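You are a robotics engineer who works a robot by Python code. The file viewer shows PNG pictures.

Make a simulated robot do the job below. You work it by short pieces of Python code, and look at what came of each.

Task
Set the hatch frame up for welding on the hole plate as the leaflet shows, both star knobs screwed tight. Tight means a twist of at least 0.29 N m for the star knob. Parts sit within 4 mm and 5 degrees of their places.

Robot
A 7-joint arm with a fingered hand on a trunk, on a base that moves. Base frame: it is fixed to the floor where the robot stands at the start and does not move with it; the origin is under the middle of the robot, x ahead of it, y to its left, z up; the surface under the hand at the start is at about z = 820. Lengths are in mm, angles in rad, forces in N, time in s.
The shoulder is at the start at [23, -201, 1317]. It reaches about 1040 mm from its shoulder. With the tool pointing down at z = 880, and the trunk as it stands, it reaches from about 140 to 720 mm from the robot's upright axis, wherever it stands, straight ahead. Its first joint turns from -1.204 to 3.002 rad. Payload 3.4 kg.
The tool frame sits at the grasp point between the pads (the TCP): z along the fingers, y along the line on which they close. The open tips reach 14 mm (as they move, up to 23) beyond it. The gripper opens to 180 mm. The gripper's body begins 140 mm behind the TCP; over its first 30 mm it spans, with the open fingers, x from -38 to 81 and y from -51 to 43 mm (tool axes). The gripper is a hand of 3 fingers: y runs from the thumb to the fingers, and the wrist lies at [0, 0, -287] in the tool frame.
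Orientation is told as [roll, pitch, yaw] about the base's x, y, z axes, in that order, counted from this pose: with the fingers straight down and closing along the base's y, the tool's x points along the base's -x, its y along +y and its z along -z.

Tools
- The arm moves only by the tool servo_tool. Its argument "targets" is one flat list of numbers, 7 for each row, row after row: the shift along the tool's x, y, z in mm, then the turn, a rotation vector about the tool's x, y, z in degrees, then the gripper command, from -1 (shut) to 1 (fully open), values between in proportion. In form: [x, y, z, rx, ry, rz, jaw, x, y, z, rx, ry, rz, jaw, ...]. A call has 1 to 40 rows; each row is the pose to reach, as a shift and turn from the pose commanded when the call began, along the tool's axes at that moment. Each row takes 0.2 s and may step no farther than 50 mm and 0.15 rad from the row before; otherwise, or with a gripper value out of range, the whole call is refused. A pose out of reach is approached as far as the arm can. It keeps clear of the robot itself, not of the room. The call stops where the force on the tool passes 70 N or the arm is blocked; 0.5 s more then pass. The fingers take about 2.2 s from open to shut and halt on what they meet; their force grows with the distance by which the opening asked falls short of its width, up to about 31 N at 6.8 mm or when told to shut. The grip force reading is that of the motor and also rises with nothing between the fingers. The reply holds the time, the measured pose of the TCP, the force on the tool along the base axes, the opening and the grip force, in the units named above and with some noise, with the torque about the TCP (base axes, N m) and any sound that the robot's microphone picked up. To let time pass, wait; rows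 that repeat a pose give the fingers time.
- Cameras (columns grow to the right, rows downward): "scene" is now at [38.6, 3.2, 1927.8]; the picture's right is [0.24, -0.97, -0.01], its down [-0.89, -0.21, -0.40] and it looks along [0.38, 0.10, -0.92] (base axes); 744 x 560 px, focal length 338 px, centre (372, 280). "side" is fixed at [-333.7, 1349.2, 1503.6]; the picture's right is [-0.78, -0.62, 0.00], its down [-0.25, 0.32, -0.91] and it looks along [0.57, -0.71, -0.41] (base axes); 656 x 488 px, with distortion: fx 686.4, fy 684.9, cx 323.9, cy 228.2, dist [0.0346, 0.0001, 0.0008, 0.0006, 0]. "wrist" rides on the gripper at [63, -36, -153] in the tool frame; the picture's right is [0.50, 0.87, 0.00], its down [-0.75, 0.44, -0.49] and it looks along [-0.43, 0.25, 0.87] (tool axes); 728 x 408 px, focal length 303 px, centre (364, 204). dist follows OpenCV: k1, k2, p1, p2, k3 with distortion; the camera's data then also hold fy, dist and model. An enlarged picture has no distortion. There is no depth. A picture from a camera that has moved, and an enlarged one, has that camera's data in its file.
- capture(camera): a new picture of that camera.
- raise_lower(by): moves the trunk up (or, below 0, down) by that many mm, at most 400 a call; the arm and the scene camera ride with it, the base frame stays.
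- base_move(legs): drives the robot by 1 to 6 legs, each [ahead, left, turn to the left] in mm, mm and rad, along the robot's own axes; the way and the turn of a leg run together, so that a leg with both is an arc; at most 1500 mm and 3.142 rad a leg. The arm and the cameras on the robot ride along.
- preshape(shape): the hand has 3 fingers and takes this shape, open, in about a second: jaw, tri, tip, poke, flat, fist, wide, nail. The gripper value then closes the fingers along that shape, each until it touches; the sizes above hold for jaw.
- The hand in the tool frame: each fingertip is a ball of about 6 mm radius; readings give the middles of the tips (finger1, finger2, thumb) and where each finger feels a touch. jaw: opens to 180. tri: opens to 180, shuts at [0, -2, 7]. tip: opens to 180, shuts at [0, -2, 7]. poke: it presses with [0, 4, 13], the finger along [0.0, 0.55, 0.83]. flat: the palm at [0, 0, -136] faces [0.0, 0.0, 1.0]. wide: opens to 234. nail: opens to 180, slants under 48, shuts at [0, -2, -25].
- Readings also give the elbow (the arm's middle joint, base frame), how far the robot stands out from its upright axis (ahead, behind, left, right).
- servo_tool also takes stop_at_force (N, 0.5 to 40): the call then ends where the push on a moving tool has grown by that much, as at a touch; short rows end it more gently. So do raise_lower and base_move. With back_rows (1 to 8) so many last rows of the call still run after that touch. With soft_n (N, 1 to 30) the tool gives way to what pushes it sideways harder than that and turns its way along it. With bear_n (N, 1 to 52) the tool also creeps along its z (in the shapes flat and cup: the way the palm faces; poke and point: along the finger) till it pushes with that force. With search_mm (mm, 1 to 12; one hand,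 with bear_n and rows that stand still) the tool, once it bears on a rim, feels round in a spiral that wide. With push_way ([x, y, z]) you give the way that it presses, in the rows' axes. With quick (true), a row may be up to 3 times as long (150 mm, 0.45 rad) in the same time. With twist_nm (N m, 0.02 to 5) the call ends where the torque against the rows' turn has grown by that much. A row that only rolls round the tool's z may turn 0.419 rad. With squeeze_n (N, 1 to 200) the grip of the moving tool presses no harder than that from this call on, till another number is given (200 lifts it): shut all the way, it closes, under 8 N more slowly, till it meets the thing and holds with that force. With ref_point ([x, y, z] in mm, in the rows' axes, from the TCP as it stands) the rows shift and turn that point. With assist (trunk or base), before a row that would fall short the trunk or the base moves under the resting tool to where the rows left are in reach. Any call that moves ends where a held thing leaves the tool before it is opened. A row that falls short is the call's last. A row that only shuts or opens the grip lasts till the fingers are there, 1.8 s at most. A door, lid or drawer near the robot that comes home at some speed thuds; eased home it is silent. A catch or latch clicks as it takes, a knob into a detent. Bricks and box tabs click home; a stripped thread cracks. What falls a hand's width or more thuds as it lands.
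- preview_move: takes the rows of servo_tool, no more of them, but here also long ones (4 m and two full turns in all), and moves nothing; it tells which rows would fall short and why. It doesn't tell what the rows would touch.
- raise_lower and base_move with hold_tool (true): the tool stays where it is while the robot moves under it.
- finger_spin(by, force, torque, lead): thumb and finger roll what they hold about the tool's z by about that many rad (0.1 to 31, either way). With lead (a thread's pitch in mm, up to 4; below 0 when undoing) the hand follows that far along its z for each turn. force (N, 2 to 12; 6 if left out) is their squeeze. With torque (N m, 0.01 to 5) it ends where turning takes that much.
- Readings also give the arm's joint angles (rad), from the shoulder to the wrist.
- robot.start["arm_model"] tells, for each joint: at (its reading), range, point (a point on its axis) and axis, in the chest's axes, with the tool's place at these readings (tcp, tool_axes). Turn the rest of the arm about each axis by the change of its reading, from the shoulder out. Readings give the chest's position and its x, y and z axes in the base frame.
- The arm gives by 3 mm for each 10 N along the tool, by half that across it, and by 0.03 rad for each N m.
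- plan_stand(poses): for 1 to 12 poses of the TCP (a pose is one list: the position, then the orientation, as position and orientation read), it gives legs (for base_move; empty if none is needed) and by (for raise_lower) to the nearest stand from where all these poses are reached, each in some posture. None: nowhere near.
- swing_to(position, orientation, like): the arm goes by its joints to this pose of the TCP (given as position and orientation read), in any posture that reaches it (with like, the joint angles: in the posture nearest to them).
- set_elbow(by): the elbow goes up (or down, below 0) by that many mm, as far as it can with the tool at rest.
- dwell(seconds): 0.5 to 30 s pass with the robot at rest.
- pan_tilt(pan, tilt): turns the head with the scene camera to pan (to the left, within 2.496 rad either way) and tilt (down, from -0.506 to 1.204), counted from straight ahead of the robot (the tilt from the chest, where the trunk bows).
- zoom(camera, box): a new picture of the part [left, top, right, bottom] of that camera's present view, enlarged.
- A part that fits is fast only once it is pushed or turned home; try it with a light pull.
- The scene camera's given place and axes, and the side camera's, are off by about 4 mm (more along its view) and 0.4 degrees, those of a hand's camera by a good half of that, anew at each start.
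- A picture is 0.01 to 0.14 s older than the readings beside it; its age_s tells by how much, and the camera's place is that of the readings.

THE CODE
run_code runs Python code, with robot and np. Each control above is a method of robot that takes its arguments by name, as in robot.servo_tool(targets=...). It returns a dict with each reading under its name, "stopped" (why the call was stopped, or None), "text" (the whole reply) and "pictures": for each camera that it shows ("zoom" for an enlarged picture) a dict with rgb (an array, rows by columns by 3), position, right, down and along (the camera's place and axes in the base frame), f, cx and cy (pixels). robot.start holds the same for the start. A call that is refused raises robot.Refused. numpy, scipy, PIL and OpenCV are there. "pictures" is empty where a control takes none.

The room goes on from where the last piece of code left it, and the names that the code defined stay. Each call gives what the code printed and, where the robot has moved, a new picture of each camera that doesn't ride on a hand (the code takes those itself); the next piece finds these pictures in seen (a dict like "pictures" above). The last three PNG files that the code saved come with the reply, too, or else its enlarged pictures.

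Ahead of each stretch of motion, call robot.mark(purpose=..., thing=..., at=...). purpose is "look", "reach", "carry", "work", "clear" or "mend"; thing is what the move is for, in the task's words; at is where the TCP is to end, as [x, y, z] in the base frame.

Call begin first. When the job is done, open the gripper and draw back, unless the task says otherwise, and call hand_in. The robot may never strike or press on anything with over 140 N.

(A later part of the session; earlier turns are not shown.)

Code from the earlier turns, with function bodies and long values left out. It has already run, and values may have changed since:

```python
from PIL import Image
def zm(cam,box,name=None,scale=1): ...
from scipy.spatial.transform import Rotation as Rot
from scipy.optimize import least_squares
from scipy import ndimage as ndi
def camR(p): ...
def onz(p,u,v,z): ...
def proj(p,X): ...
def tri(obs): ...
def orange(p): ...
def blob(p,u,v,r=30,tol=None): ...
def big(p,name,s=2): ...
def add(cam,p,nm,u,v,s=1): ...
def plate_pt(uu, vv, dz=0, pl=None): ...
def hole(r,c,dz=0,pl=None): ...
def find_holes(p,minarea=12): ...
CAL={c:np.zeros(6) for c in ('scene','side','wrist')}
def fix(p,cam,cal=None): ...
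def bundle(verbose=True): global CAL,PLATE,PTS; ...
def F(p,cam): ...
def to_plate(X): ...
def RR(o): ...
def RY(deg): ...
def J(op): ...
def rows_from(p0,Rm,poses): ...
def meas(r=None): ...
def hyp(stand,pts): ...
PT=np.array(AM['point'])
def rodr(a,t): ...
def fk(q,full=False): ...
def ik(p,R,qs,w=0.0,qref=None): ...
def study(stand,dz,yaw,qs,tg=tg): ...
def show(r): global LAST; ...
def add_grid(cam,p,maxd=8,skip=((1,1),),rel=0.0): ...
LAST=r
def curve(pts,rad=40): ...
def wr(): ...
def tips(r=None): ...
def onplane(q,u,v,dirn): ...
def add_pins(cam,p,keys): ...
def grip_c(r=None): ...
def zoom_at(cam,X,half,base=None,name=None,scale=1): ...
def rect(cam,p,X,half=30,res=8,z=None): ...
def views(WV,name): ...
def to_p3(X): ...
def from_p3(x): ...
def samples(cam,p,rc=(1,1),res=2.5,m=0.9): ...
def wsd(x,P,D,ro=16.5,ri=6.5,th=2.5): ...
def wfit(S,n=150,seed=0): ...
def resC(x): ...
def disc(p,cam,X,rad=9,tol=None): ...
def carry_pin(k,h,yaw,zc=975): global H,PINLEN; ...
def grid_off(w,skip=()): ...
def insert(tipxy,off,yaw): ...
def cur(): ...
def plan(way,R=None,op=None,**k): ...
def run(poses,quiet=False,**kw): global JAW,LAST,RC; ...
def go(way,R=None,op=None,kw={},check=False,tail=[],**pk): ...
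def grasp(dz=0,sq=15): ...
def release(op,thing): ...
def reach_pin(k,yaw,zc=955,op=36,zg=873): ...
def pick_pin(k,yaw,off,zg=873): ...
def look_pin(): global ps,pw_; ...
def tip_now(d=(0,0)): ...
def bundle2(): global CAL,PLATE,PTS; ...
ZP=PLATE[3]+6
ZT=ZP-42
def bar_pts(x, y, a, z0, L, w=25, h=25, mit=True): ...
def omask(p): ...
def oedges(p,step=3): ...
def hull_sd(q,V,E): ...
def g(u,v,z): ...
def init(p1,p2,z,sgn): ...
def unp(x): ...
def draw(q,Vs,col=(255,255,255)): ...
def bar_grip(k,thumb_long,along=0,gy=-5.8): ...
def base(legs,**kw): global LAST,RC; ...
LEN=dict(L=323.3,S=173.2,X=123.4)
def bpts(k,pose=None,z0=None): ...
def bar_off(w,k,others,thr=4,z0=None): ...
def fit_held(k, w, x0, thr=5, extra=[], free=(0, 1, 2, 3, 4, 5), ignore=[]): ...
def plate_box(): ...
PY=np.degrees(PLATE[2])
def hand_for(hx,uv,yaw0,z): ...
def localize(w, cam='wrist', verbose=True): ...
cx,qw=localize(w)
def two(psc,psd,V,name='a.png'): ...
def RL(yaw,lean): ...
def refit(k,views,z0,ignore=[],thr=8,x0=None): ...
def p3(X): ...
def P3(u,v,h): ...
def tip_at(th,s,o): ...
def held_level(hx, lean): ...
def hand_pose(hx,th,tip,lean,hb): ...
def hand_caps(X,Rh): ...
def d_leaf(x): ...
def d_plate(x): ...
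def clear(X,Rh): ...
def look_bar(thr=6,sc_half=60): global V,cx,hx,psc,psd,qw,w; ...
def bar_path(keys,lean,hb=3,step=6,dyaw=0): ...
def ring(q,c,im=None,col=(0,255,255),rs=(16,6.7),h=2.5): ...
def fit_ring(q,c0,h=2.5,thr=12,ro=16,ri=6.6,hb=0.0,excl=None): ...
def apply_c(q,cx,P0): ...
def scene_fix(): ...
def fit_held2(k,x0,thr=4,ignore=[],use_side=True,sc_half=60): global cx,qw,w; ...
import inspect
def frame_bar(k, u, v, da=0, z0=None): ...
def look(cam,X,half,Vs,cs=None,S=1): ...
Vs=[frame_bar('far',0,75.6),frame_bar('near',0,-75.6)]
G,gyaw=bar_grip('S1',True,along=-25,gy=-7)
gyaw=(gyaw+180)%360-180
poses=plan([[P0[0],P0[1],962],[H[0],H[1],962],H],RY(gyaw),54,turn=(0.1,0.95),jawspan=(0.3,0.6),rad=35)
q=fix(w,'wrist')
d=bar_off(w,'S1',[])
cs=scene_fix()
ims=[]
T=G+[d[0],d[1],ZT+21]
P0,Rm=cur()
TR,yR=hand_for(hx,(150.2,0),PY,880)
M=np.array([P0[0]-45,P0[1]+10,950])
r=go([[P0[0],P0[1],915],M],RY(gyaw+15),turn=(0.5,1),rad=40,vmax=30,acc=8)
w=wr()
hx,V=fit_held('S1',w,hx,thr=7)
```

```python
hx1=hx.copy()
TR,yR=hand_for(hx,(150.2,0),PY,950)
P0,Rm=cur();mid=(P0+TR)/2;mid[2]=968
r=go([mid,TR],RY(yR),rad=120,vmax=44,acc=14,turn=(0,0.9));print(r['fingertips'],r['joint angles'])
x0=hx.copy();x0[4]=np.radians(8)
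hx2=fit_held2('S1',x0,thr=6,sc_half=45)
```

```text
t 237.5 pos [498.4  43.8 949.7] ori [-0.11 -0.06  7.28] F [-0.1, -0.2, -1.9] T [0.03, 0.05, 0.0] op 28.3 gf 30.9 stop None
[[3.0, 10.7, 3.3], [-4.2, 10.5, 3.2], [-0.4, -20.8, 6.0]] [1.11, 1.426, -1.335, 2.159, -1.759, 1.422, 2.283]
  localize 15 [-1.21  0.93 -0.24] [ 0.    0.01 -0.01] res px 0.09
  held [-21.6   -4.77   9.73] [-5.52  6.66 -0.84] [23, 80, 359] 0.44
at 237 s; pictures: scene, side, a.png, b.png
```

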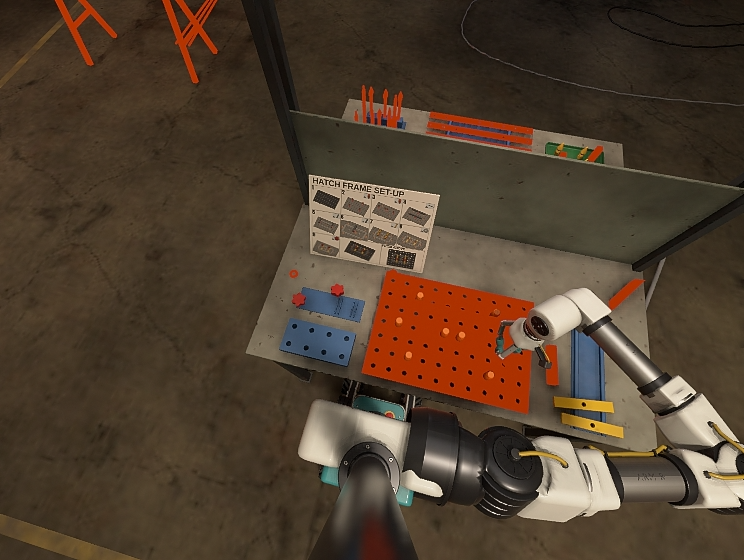

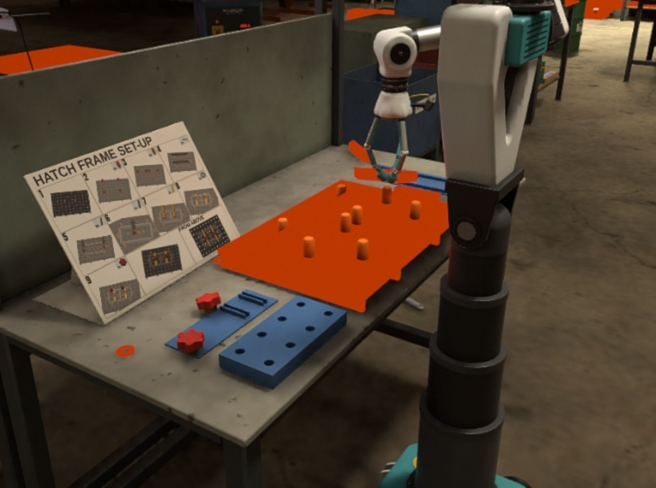

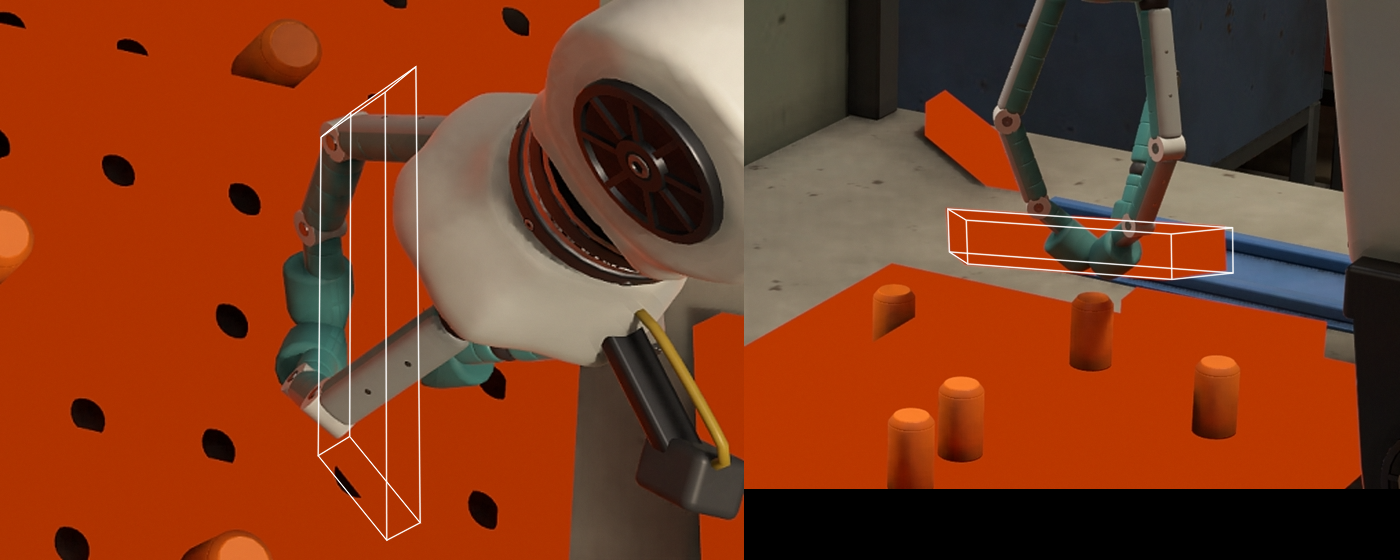

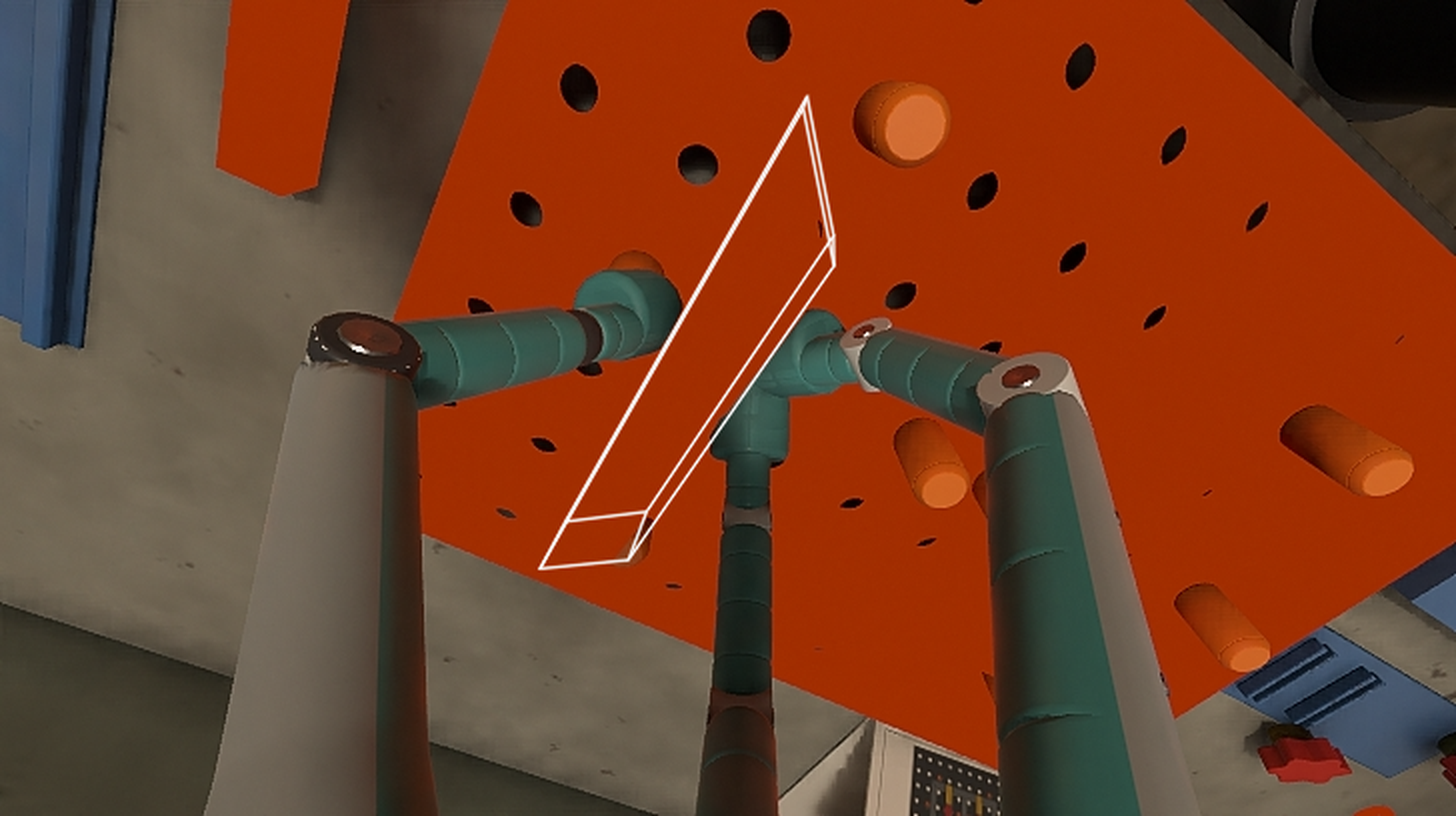

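```python
def heldV(k,x,cx=np.zeros(6),pose=None):
    P0,Rm=pose or meas();Pt=P0+cx[:3];Rt=Rot.from_rotvec(cx[3:]).as_matrix()@Rm
    V0=bar_pts(0,0,x[6]*np.pi/2,-12.4,LEN[k[0]],24.8,24.8,k!='X')
    return Pt+(V0@Rot.from_rotvec(x[3:6]).as_matrix().T+x[:3])@Rt.T
def PV(V): return np.array([np.r_[to_plate(X),X[2]-ZP] for X in V]).round(1)
V=heldV('S1',hx1,cx);print(PV(V))
cs=scene_fix()
q1,i1=look('scene',V.mean(0),40,[V],cs);q2,i2=look('side',V.mean(0),45,[V])
Image.fromarray(i1).resize((1488,1120),Image.LANCZOS).save('a.png');Image.fromarray(i2).resize((1312,976),Image.LANCZOS).save('c.png')
Image.fromarray(draw(qw,[V,frame_bar('near',0,-75.6),frame_bar('far',0,75.6)])).resize((1456,816),Image.LANCZOS).save('b.png')
```

```text
[[160.2 -85.   98.8]
 [160.3  87.5  82.9]
 [135.5  62.9  86.3]
 [135.4 -60.2  97.6]
 [159.1 -87.2  74.1]
 [159.2  85.2  58.2]
 [134.4  60.6  61.6]
 [134.3 -62.4  73. ]]
at 237 s; pictures: a.png, c.png, b.png
```

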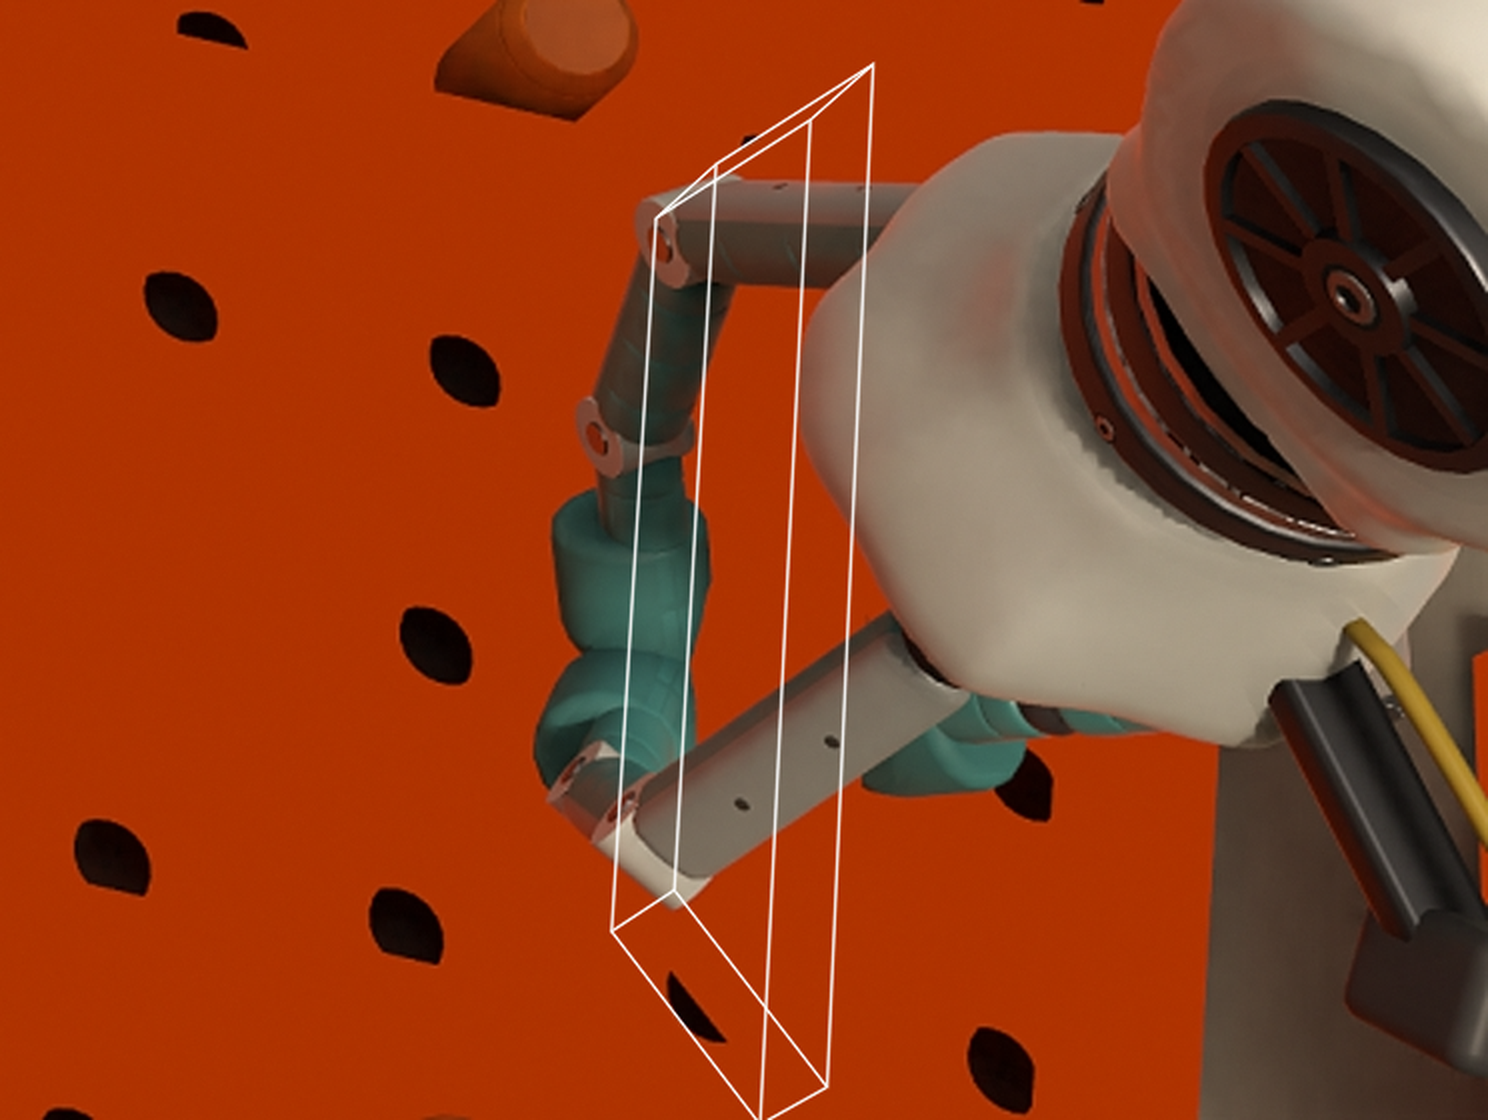

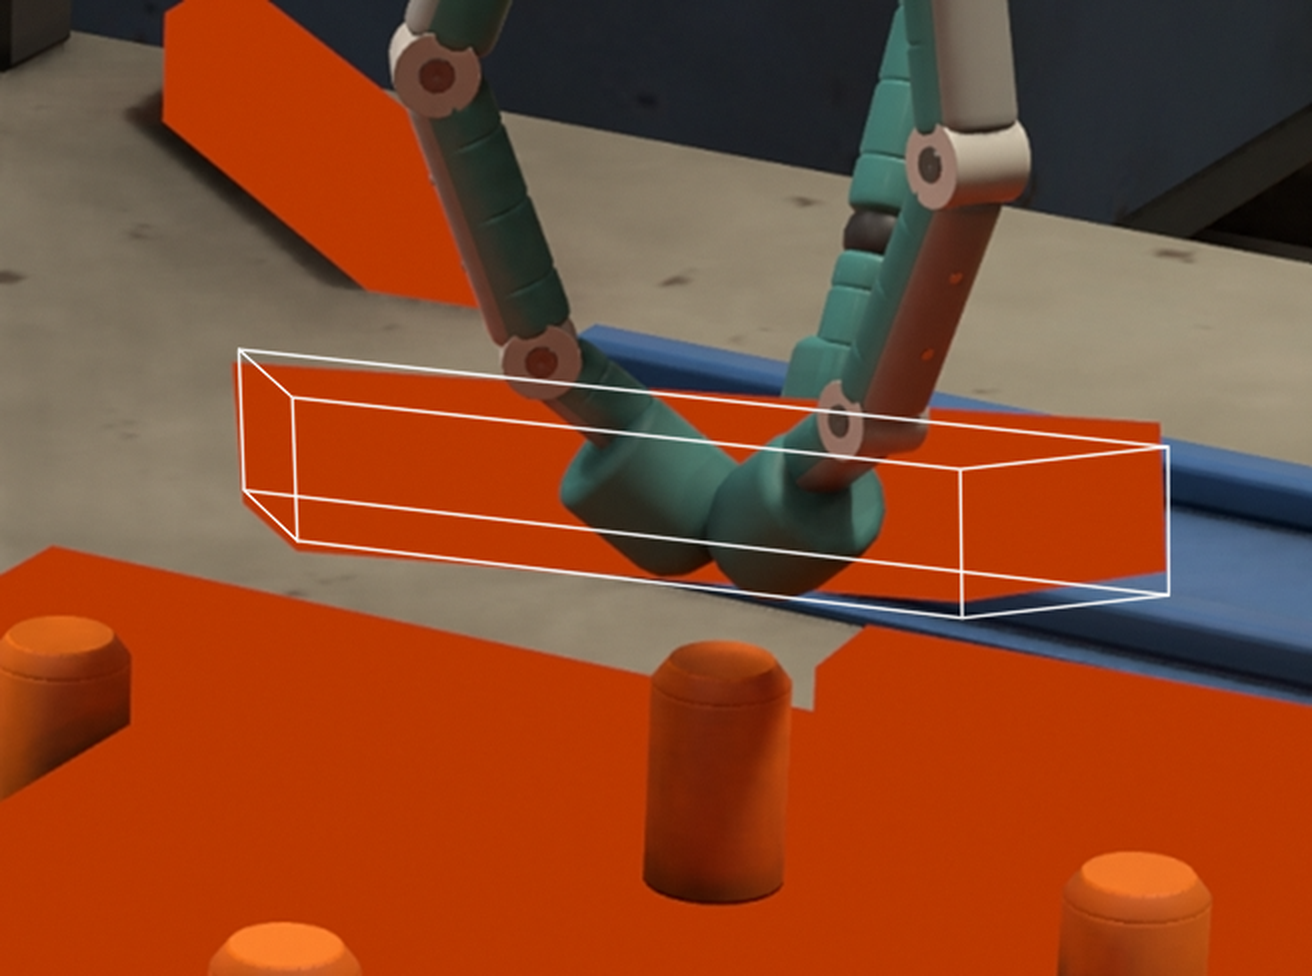

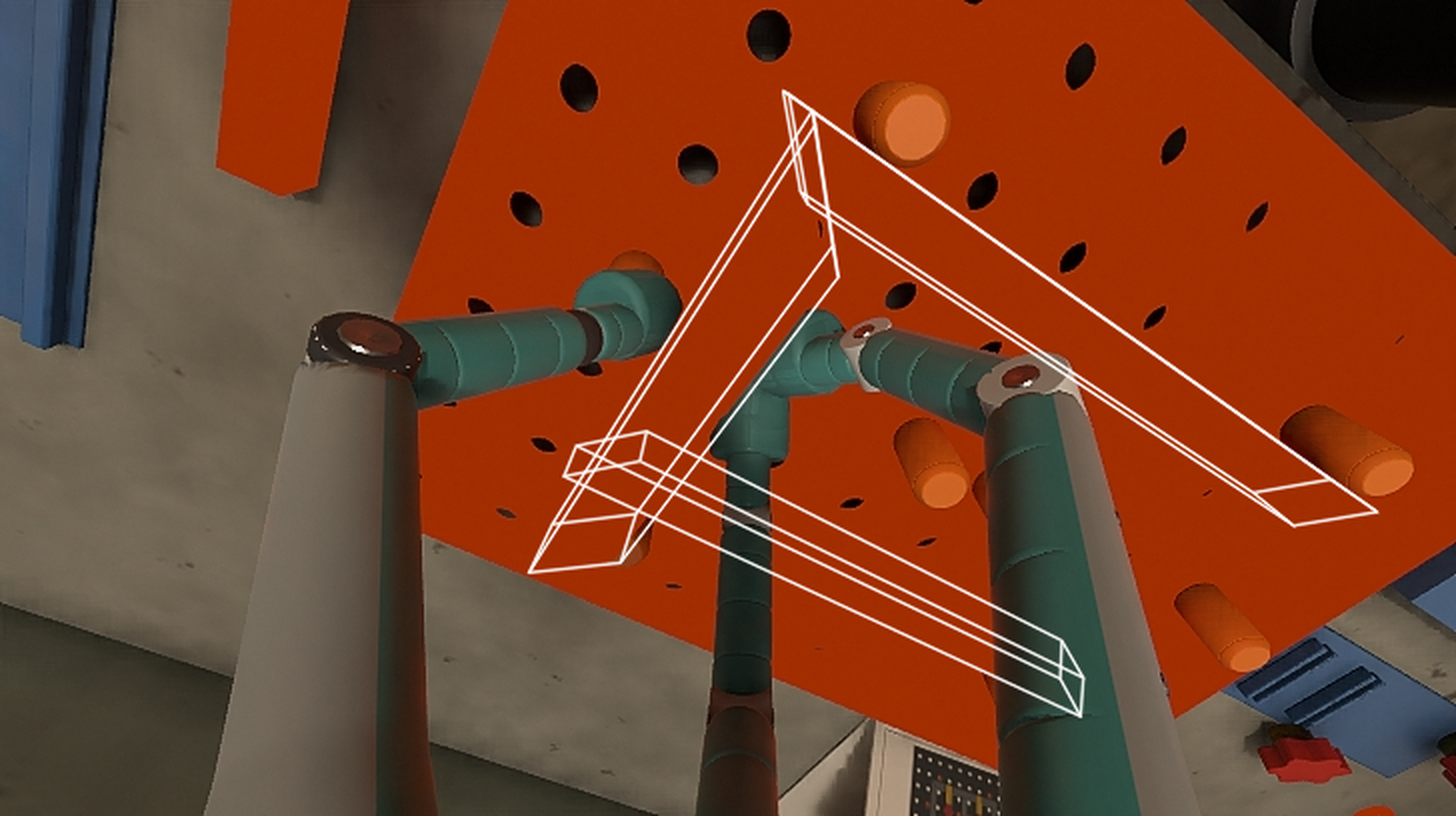

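```python
print(LAST['position'],LAST['orientation'])
for i in range(6):
    r_=robot.capture(camera='wrist');p=r_['pictures']['wrist'];P_,R_=meas(r_)
    print(r_['t'],r_['position'],r_['orientation'],np.round(p['position'],2),(R_.T@(np.array(p['position'])-P_)).round(2),(R_.T@np.array(p['along'])).round(4),(R_.T@np.array(p['right'])).round(4))
print(np.round(w['position'],2))
```

```text
[498.4, 43.8, 949.7] [-0.002, -0.001, 0.127]
Traceback (most recent call last):
  File "code91", line 3, in <module>
    r_=robot.capture(camera='wrist');p=r_['pictures']['wrist'];P_,R_=meas(r_)
                                                                     ~~~~^^^^
  File "code15", line 13, in meas
    r=r or LAST; return np.array(r['position'],float),RR(r['orientation'])
                                 ~^^^^^^^^^^^^
KeyError: 'position'
at 237 s; pictures: none, as the robot has not moved
```

```python
P_,R_=meas()
for i in range(5):
    r_=robot.capture(camera='wrist');p=r_['pictures']['wrist']
    print(np.round(p['position'],2),(R_.T@(np.array(p['position'])-P_)).round(2),(R_.T@np.array(p['along'])).round(4),(R_.T@np.array(p['right'])).round(4))
print(r_.keys(),r_['text'],p.keys())
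print(np.round(w['position'],2))
print(CAL)
```

```text
[ 441.4   -0.4 1103. ] [  61.99  -36.93 -153.29] [-0.42  0.25  0.87] [ 0.5   0.86 -0.  ]
[ 441.4   -0.4 1103. ] [  61.99  -36.93 -153.29] [-0.42  0.25  0.87] [ 0.5   0.86 -0.  ]
[ 441.4   -0.4 1103. ] [  61.99  -36.93 -153.29] [-0.42  0.25  0.87] [ 0.5   0.86 -0.  ]
[ 441.4   -0.4 1103. ] [  61.99  -36.93 -153.29] [-0.42  0.25  0.87] [ 0.5   0.86 -0.  ]
[ 441.4   -0.4 1103. ] [  61.99  -36.93 -153.29] [-0.42  0.25  0.87] [ 0.5   0.86 -0.  ]
dict_keys(['stopped', 'text', 'taken', 'pictures']) taken dict_keys(['position', 'right', 'down', 'along', 'f', 'cx', 'cy', 'age_s', 'rgb'])
[ 441.4   -0.4 1103. ]
{'scene': array([ 3.69, -2.79,  3.67, -0.  ,  0.  ,  0.  ]), 'side': array([-1.27,  2.1 ,  1.08,  0.  , -0.  ,  0.  ]), 'wrist': array([-0.57,  0.22, -0.13, -0.  ,  0.  ,  0.  ])}
at 237 s; pictures: none, as the robot has not moved
```

```python
np.set_printoptions(precision=3,suppress=True)
st=robot.start;P_,R_=meas(st);p=st['pictures']['wrist']
print(R_.T@(np.array(p['position'])-P_),camR(p)@R_)
P_,R_=meas();print(camR(w)@R_)
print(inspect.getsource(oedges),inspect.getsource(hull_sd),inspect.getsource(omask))
```

```text
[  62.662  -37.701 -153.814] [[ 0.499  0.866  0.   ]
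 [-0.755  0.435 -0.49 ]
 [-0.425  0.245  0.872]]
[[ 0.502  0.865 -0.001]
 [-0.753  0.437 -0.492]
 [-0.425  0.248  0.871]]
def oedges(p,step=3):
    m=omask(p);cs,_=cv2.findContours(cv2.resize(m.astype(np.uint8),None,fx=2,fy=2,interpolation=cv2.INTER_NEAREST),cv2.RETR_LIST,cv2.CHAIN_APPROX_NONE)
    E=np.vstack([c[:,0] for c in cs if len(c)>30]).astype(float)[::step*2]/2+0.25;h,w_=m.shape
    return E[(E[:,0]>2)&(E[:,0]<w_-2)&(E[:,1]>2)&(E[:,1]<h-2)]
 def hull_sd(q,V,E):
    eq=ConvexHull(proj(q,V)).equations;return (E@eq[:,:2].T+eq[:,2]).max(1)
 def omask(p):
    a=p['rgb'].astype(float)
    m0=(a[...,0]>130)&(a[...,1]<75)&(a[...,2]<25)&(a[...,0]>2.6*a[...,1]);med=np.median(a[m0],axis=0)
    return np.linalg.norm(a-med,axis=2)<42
at 237 s; pictures: none, as the robot has not moved
```

```python
MNT=np.array([63,-36.4,-153.]);_al=np.array([-0.4247,0.2452,0.8715]);_al/=np.linalg.norm(_al);_ri=np.array([0.5,0.8660254,0]);RMNT=np.array([_ri,np.cross(_al,_ri),_al])
def tcp_of(w,cx=None):
    Rt=camR(w).T@RMNT;Pt=np.array(w['position'])-Rt@MNT
    if cx is not None:
        P0=meas()[0];Rr=Rot.from_rotvec(cx[3:]).as_matrix();Pt=P0+cx[:3]+Rr@(Pt-P0);Rt=Rr@Rt
    return Pt,Rt
def where():
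    global w,cx,qw,PT,RT
    w=wr();cx,qw=localize(w);PT,RT=tcp_of(w,cx);print('  true tcp',PT.round(1),to_plate(PT).round(1),'yaw',np.degrees(np.arctan2(-RT[0,1],RT[1,1])).round(2));return PT,RT
where()
HV=lambda k,x:heldV(k,x,pose=(PT,RT))
pix=np.array([[799,116],[524,573],[629,514],[825,281],[614,563]])/2
pp=proj(qw,HV('S1',hx1));idx=[np.argmin(np.linalg.norm(pp-(p_+[5,-1]),axis=1)) for p_ in pix];print(idx,pp*2)
s=least_squares(lambda t:(proj(qw,HV('S1',hx1+np.r_[t,0,0,0,0]))[idx]-pix).ravel(),np.zeros(3));print(s.x,s.fun)
hx1c=hx1+np.r_[s.x,0,0,0,0];print(hx1c)
```

```text
localize 16 [-1.205  0.986 -0.168] [-0.032  0.015 -0.01 ] res px 0.11
  true tcp [498.3  44.8 949.9] [143.2 -22.7] yaw 7.42
[np.int64(4), np.int64(1), np.int64(6), np.int64(3), np.int64(2)] [[811.604 128.811]
 [528.138 575.82 ]
 [619.321 566.041]
 [835.332 280.834]
 [809.089 114.26 ]
 [551.346 527.407]
 [635.012 517.034]
 [830.161 249.109]]
[-1.635 -1.695  2.062] [ 0.006  0.09  -0.137 -0.104  0.454  0.356 -0.16  -0.25  -0.065  0.005]
[-25.459  -6.318  12.529  -0.048   0.092   0.024  -1.   ]
at 237 s; pictures: none, as the robot has not moved
```

```python
def side_fix():
    p=zoom_at('side',plate_pt(0,0),120);return p
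def fit_h3(k,x0,obs,thr=6,sig=(1.0,0.3,1.0,.01,.05,.04),ignore=[]):
    # obs: list of (camera, edge points); y is held at the grip, not at the bar's middle
    xi=np.array(x0[:6],float);x=xi.copy();sg=x0[6]
    yg=lambda x:x[1]-x[0]*np.sin(x[5]);zg=lambda x:x[2]+x[0]*np.sin(x[4])
    pri=lambda x:np.r_[x[0]-xi[0],yg(x)-yg(xi),zg(x)-zg(xi),(x-xi)[3:]]/sig
    for t in (thr*2,thr,thr/2,2):
        sel=[E[np.abs(hull_sd(q,HV(k,np.r_[x,sg]),E))<t] for q,E in obs]
        s=least_squares(lambda x:np.r_[np.concatenate([hull_sd(q,HV(k,np.r_[x,sg]),E) for (q,_),E in zip(obs,sel)]),2*pri(x)],x,loss='cauchy',f_scale=t/3,x_scale=[1,1,1,.01,.01,.01]);x=s.x
    print('  held',x[:3],np.degrees(x[3:]),[len(e) for e in sel],np.abs(s.fun).mean().round(2));return np.r_[x,sg]
def edges_ng(q,it=4):
    E=oedges(q,1);a=q['rgb'].astype(int);gr=ndi.binary_dilation((a[...,1]>a[...,0]+8)&(a[...,1]>a[...,2]-5),iterations=it);return E[~gr[E[:,1].astype(int),E[:,0].astype(int)]]
x0=hx1c.copy();x0[4]=np.radians(7.6);x0[2]+=1
V=HV('S1',x0);cs=scene_fix()
q1,i1=look('scene',V.mean(0),40,[V],cs);q2,i2=look('side',V.mean(0),45,[V])
hx=fit_h3('S1',x0,[(q2,edges_ng(q2))]);V=HV('S1',hx);print(PV(V))
Image.fromarray(draw(q1,[V])).resize((1488,1120),Image.LANCZOS).save('a.png');Image.fromarray(draw(q2,[V])).resize((1312,976),Image.LANCZOS).save('c.png')
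zw=zm('wrist',[230,20,530,320]);zq=apply_c(fix(zw,'wrist'),cx,meas()[0]);im=draw(zq,[V]);Image.fromarray(im).resize((im.shape[1]*2,im.shape[0]*2),Image.LANCZOS).save('b.png')
```

```text
held [-35.515 -30.454  20.739] [-1.729  6.943 -0.061] [920] 0.55
[[187.8 -70.6  91.6]
 [183.3 101.3  71. ]
 [159.1  76.1  74.6]
 [162.4 -46.5  89.4]
 [187.2 -73.5  67. ]
 [182.6  98.4  46.4]
 [158.5  73.2  50. ]
 [161.7 -49.5  64.8]]
at 237 s; pictures: a.png, c.png, b.png
```

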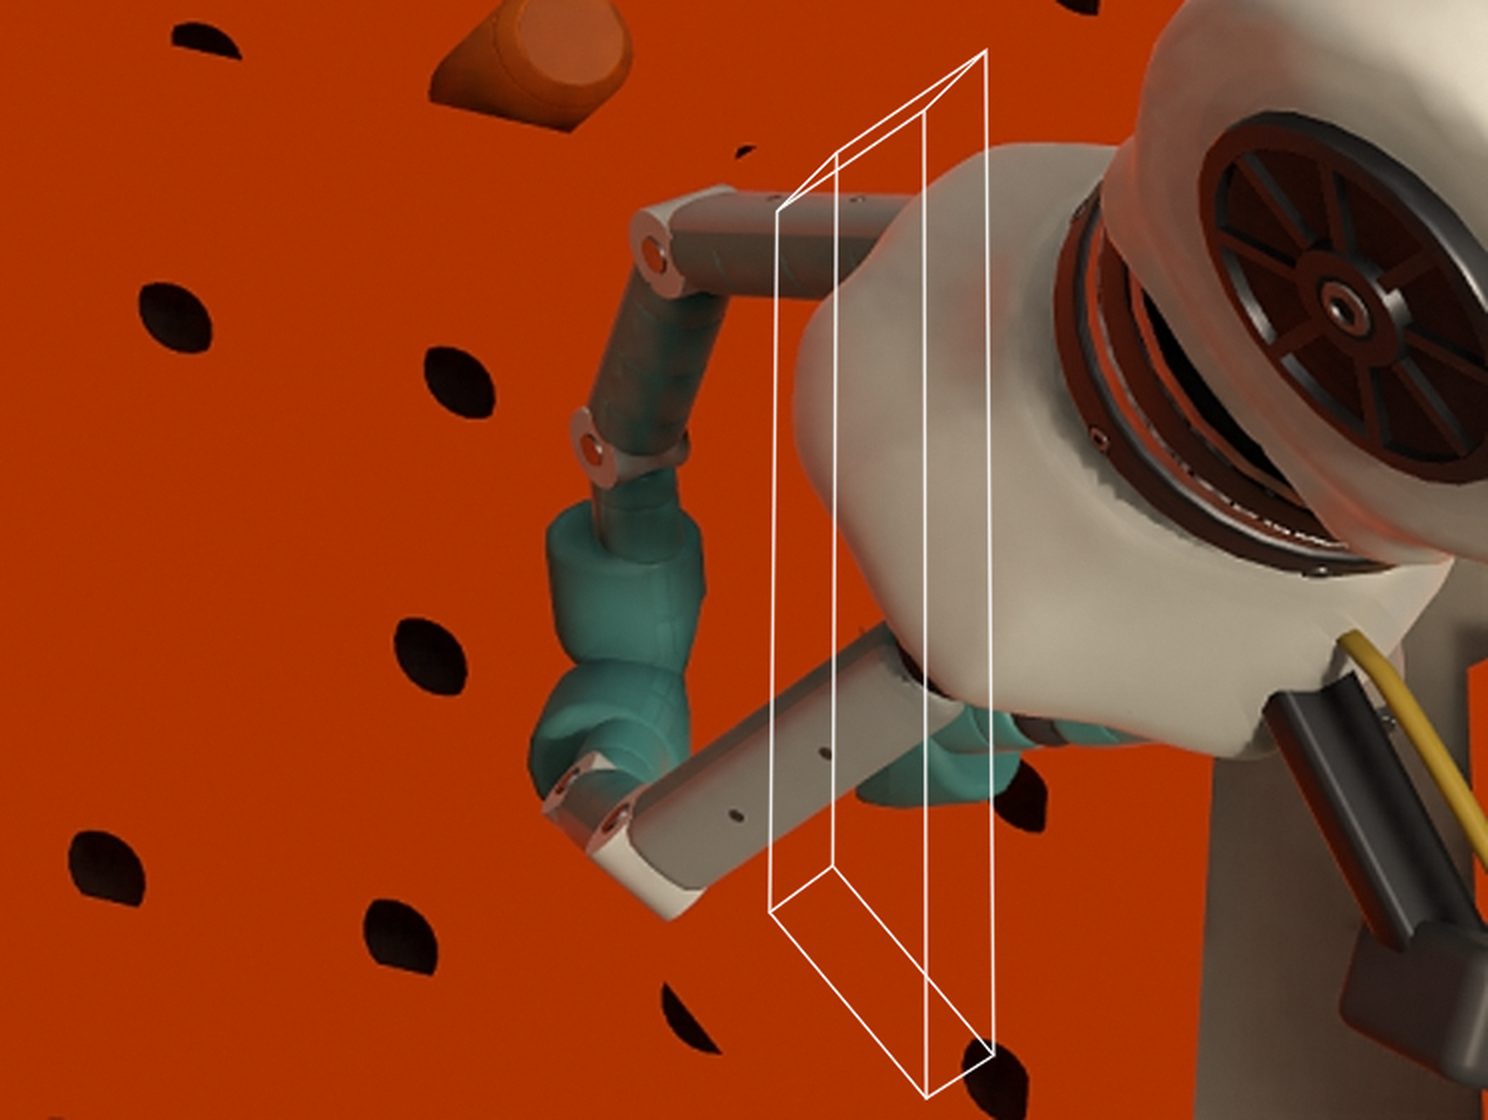

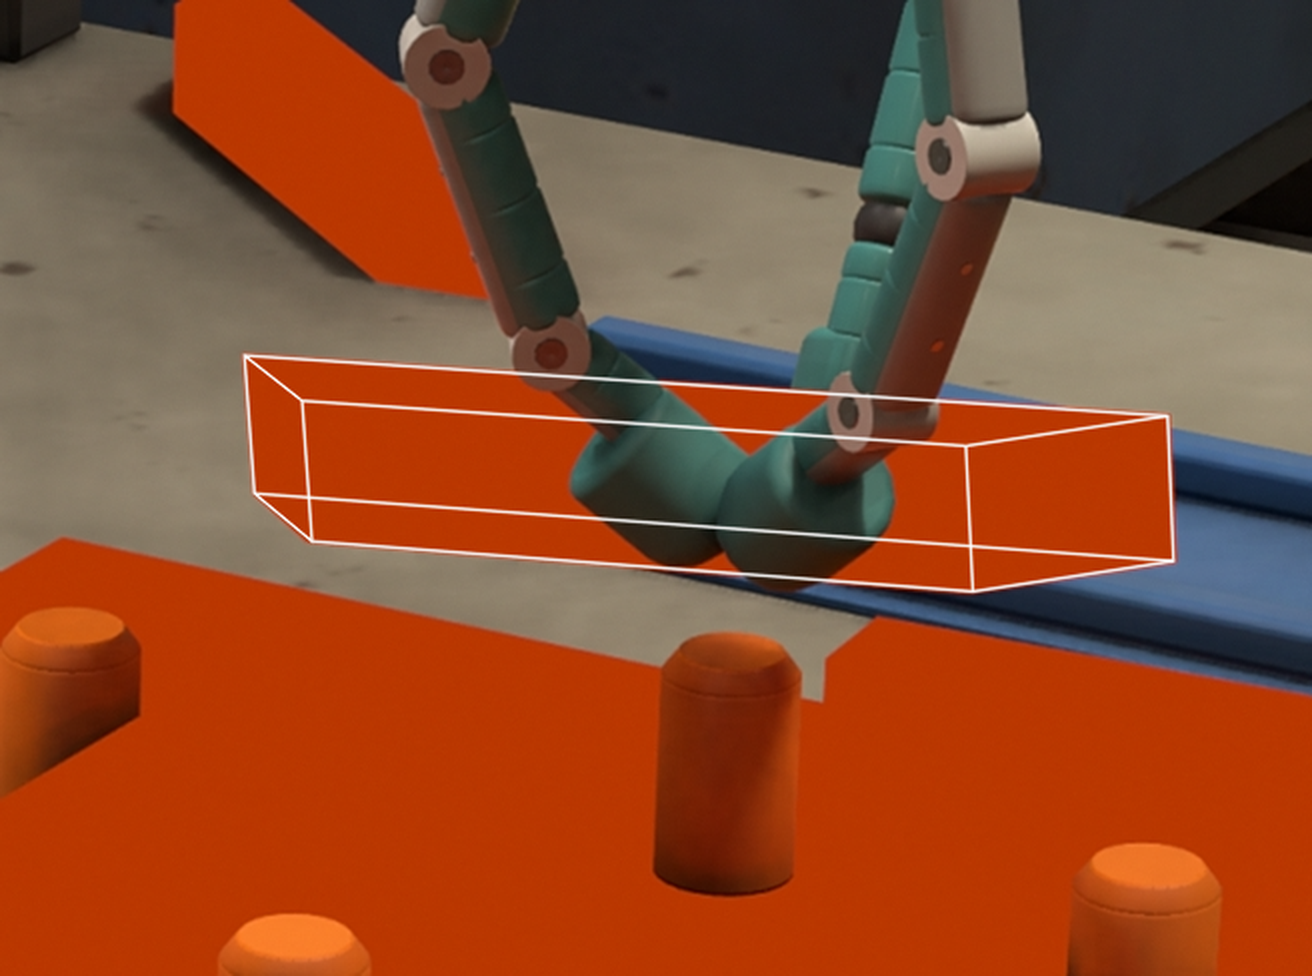

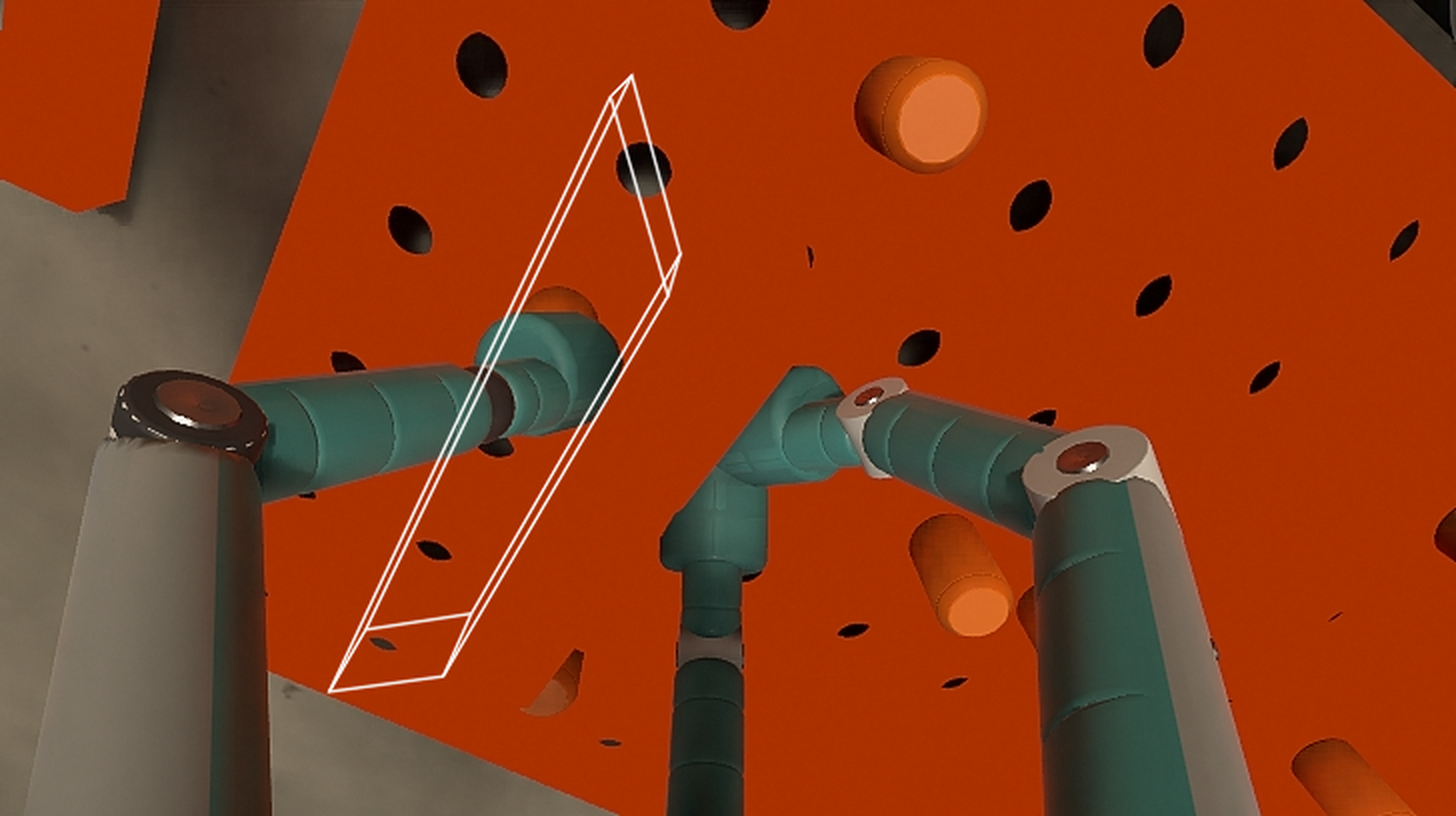

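```python
def fit_h3(k,x0,obs,pts=[],thr=6,sig=(1.5,0.5,1.0,.015,.05,.04)):
    xi=np.array(x0[:6],float);x=xi.copy();sg=x0[6]
    yg=lambda x:x[1]-x[0]*np.sin(x[5]);zg=lambda x:x[2]+x[0]*np.sin(x[4])
    pri=lambda x:np.r_[x[0]-xi[0],yg(x)-yg(xi),zg(x)-zg(xi),(x-xi)[3:]]/sig
    rob=lambda e,f:np.sign(e)*f*np.sqrt(np.log1p((e/f)**2))
    for t in (thr*2,thr,thr/2,2):
        sel=[E[np.abs(hull_sd(q,HV(k,np.r_[x,sg]),E))<t] for q,E in obs]
        def f(x):
            V=HV(k,np.r_[x,sg])
            return np.concatenate([rob(hull_sd(q,V,E),t/3)*np.sqrt(12/max(12,len(E))) for (q,_),E in zip(obs,sel)]+[hull_sd(q,V,np.array(E,float))/0.7 for q,E in pts]+[pri(x)])
        s=least_squares(f,x,x_scale=[1,1,1,.01,.01,.01]);x=s.x
    V=HV(k,np.r_[x,sg])
    print('  held',x[:3],np.degrees(x[3:]),[len(e) for e in sel],[hull_sd(q,V,np.array(E,float)).round(1) for q,E in pts]);return np.r_[x,sg]
pts=[(q1,np.array([[668,985],[721,1053],[737,158],[755,148]])/2),(zq,np.array([[807,247],[811,267],[574,650],[547,694],[522,708],[790,368],[730,446],[668,522],[621,366],[582,423]])/2)]
hx=fit_h3('S1',x0,[(q2,edges_ng(q2))],pts);V=HV('S1',hx);print(PV(V))
Image.fromarray(draw(q1,[V])).resize((1488,1120),Image.LANCZOS).save('a.png');Image.fromarray(draw(q2,[V])).resize((1312,976),Image.LANCZOS).save('c.png')
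im=draw(zq,[V]);Image.fromarray(im).resize((im.shape[1]*2,im.shape[0]*2),Image.LANCZOS).save('b.png')
```

```text
held [-24.4    -6.593  11.124] [-2.675  7.231  1.123] [902] [array([-0.5, -0.1, -0.4, -1.1]), array([-0.7, -0.4, -0.2,  2.4,  0.1,  0.8,  0.4, -1.3, -1.1,  0.6])]
[[162.7 -82.4 101.4]
 [161.6  89.4  79.9]
 [137.   64.8  84.1]
 [137.8 -57.9  99.5]
 [161.7 -85.5  76.9]
 [160.5  86.3  55.3]
 [135.9  61.7  59.5]
 [136.7 -61.   74.9]]
at 237 s; pictures: a.png, c.png, b.png
```

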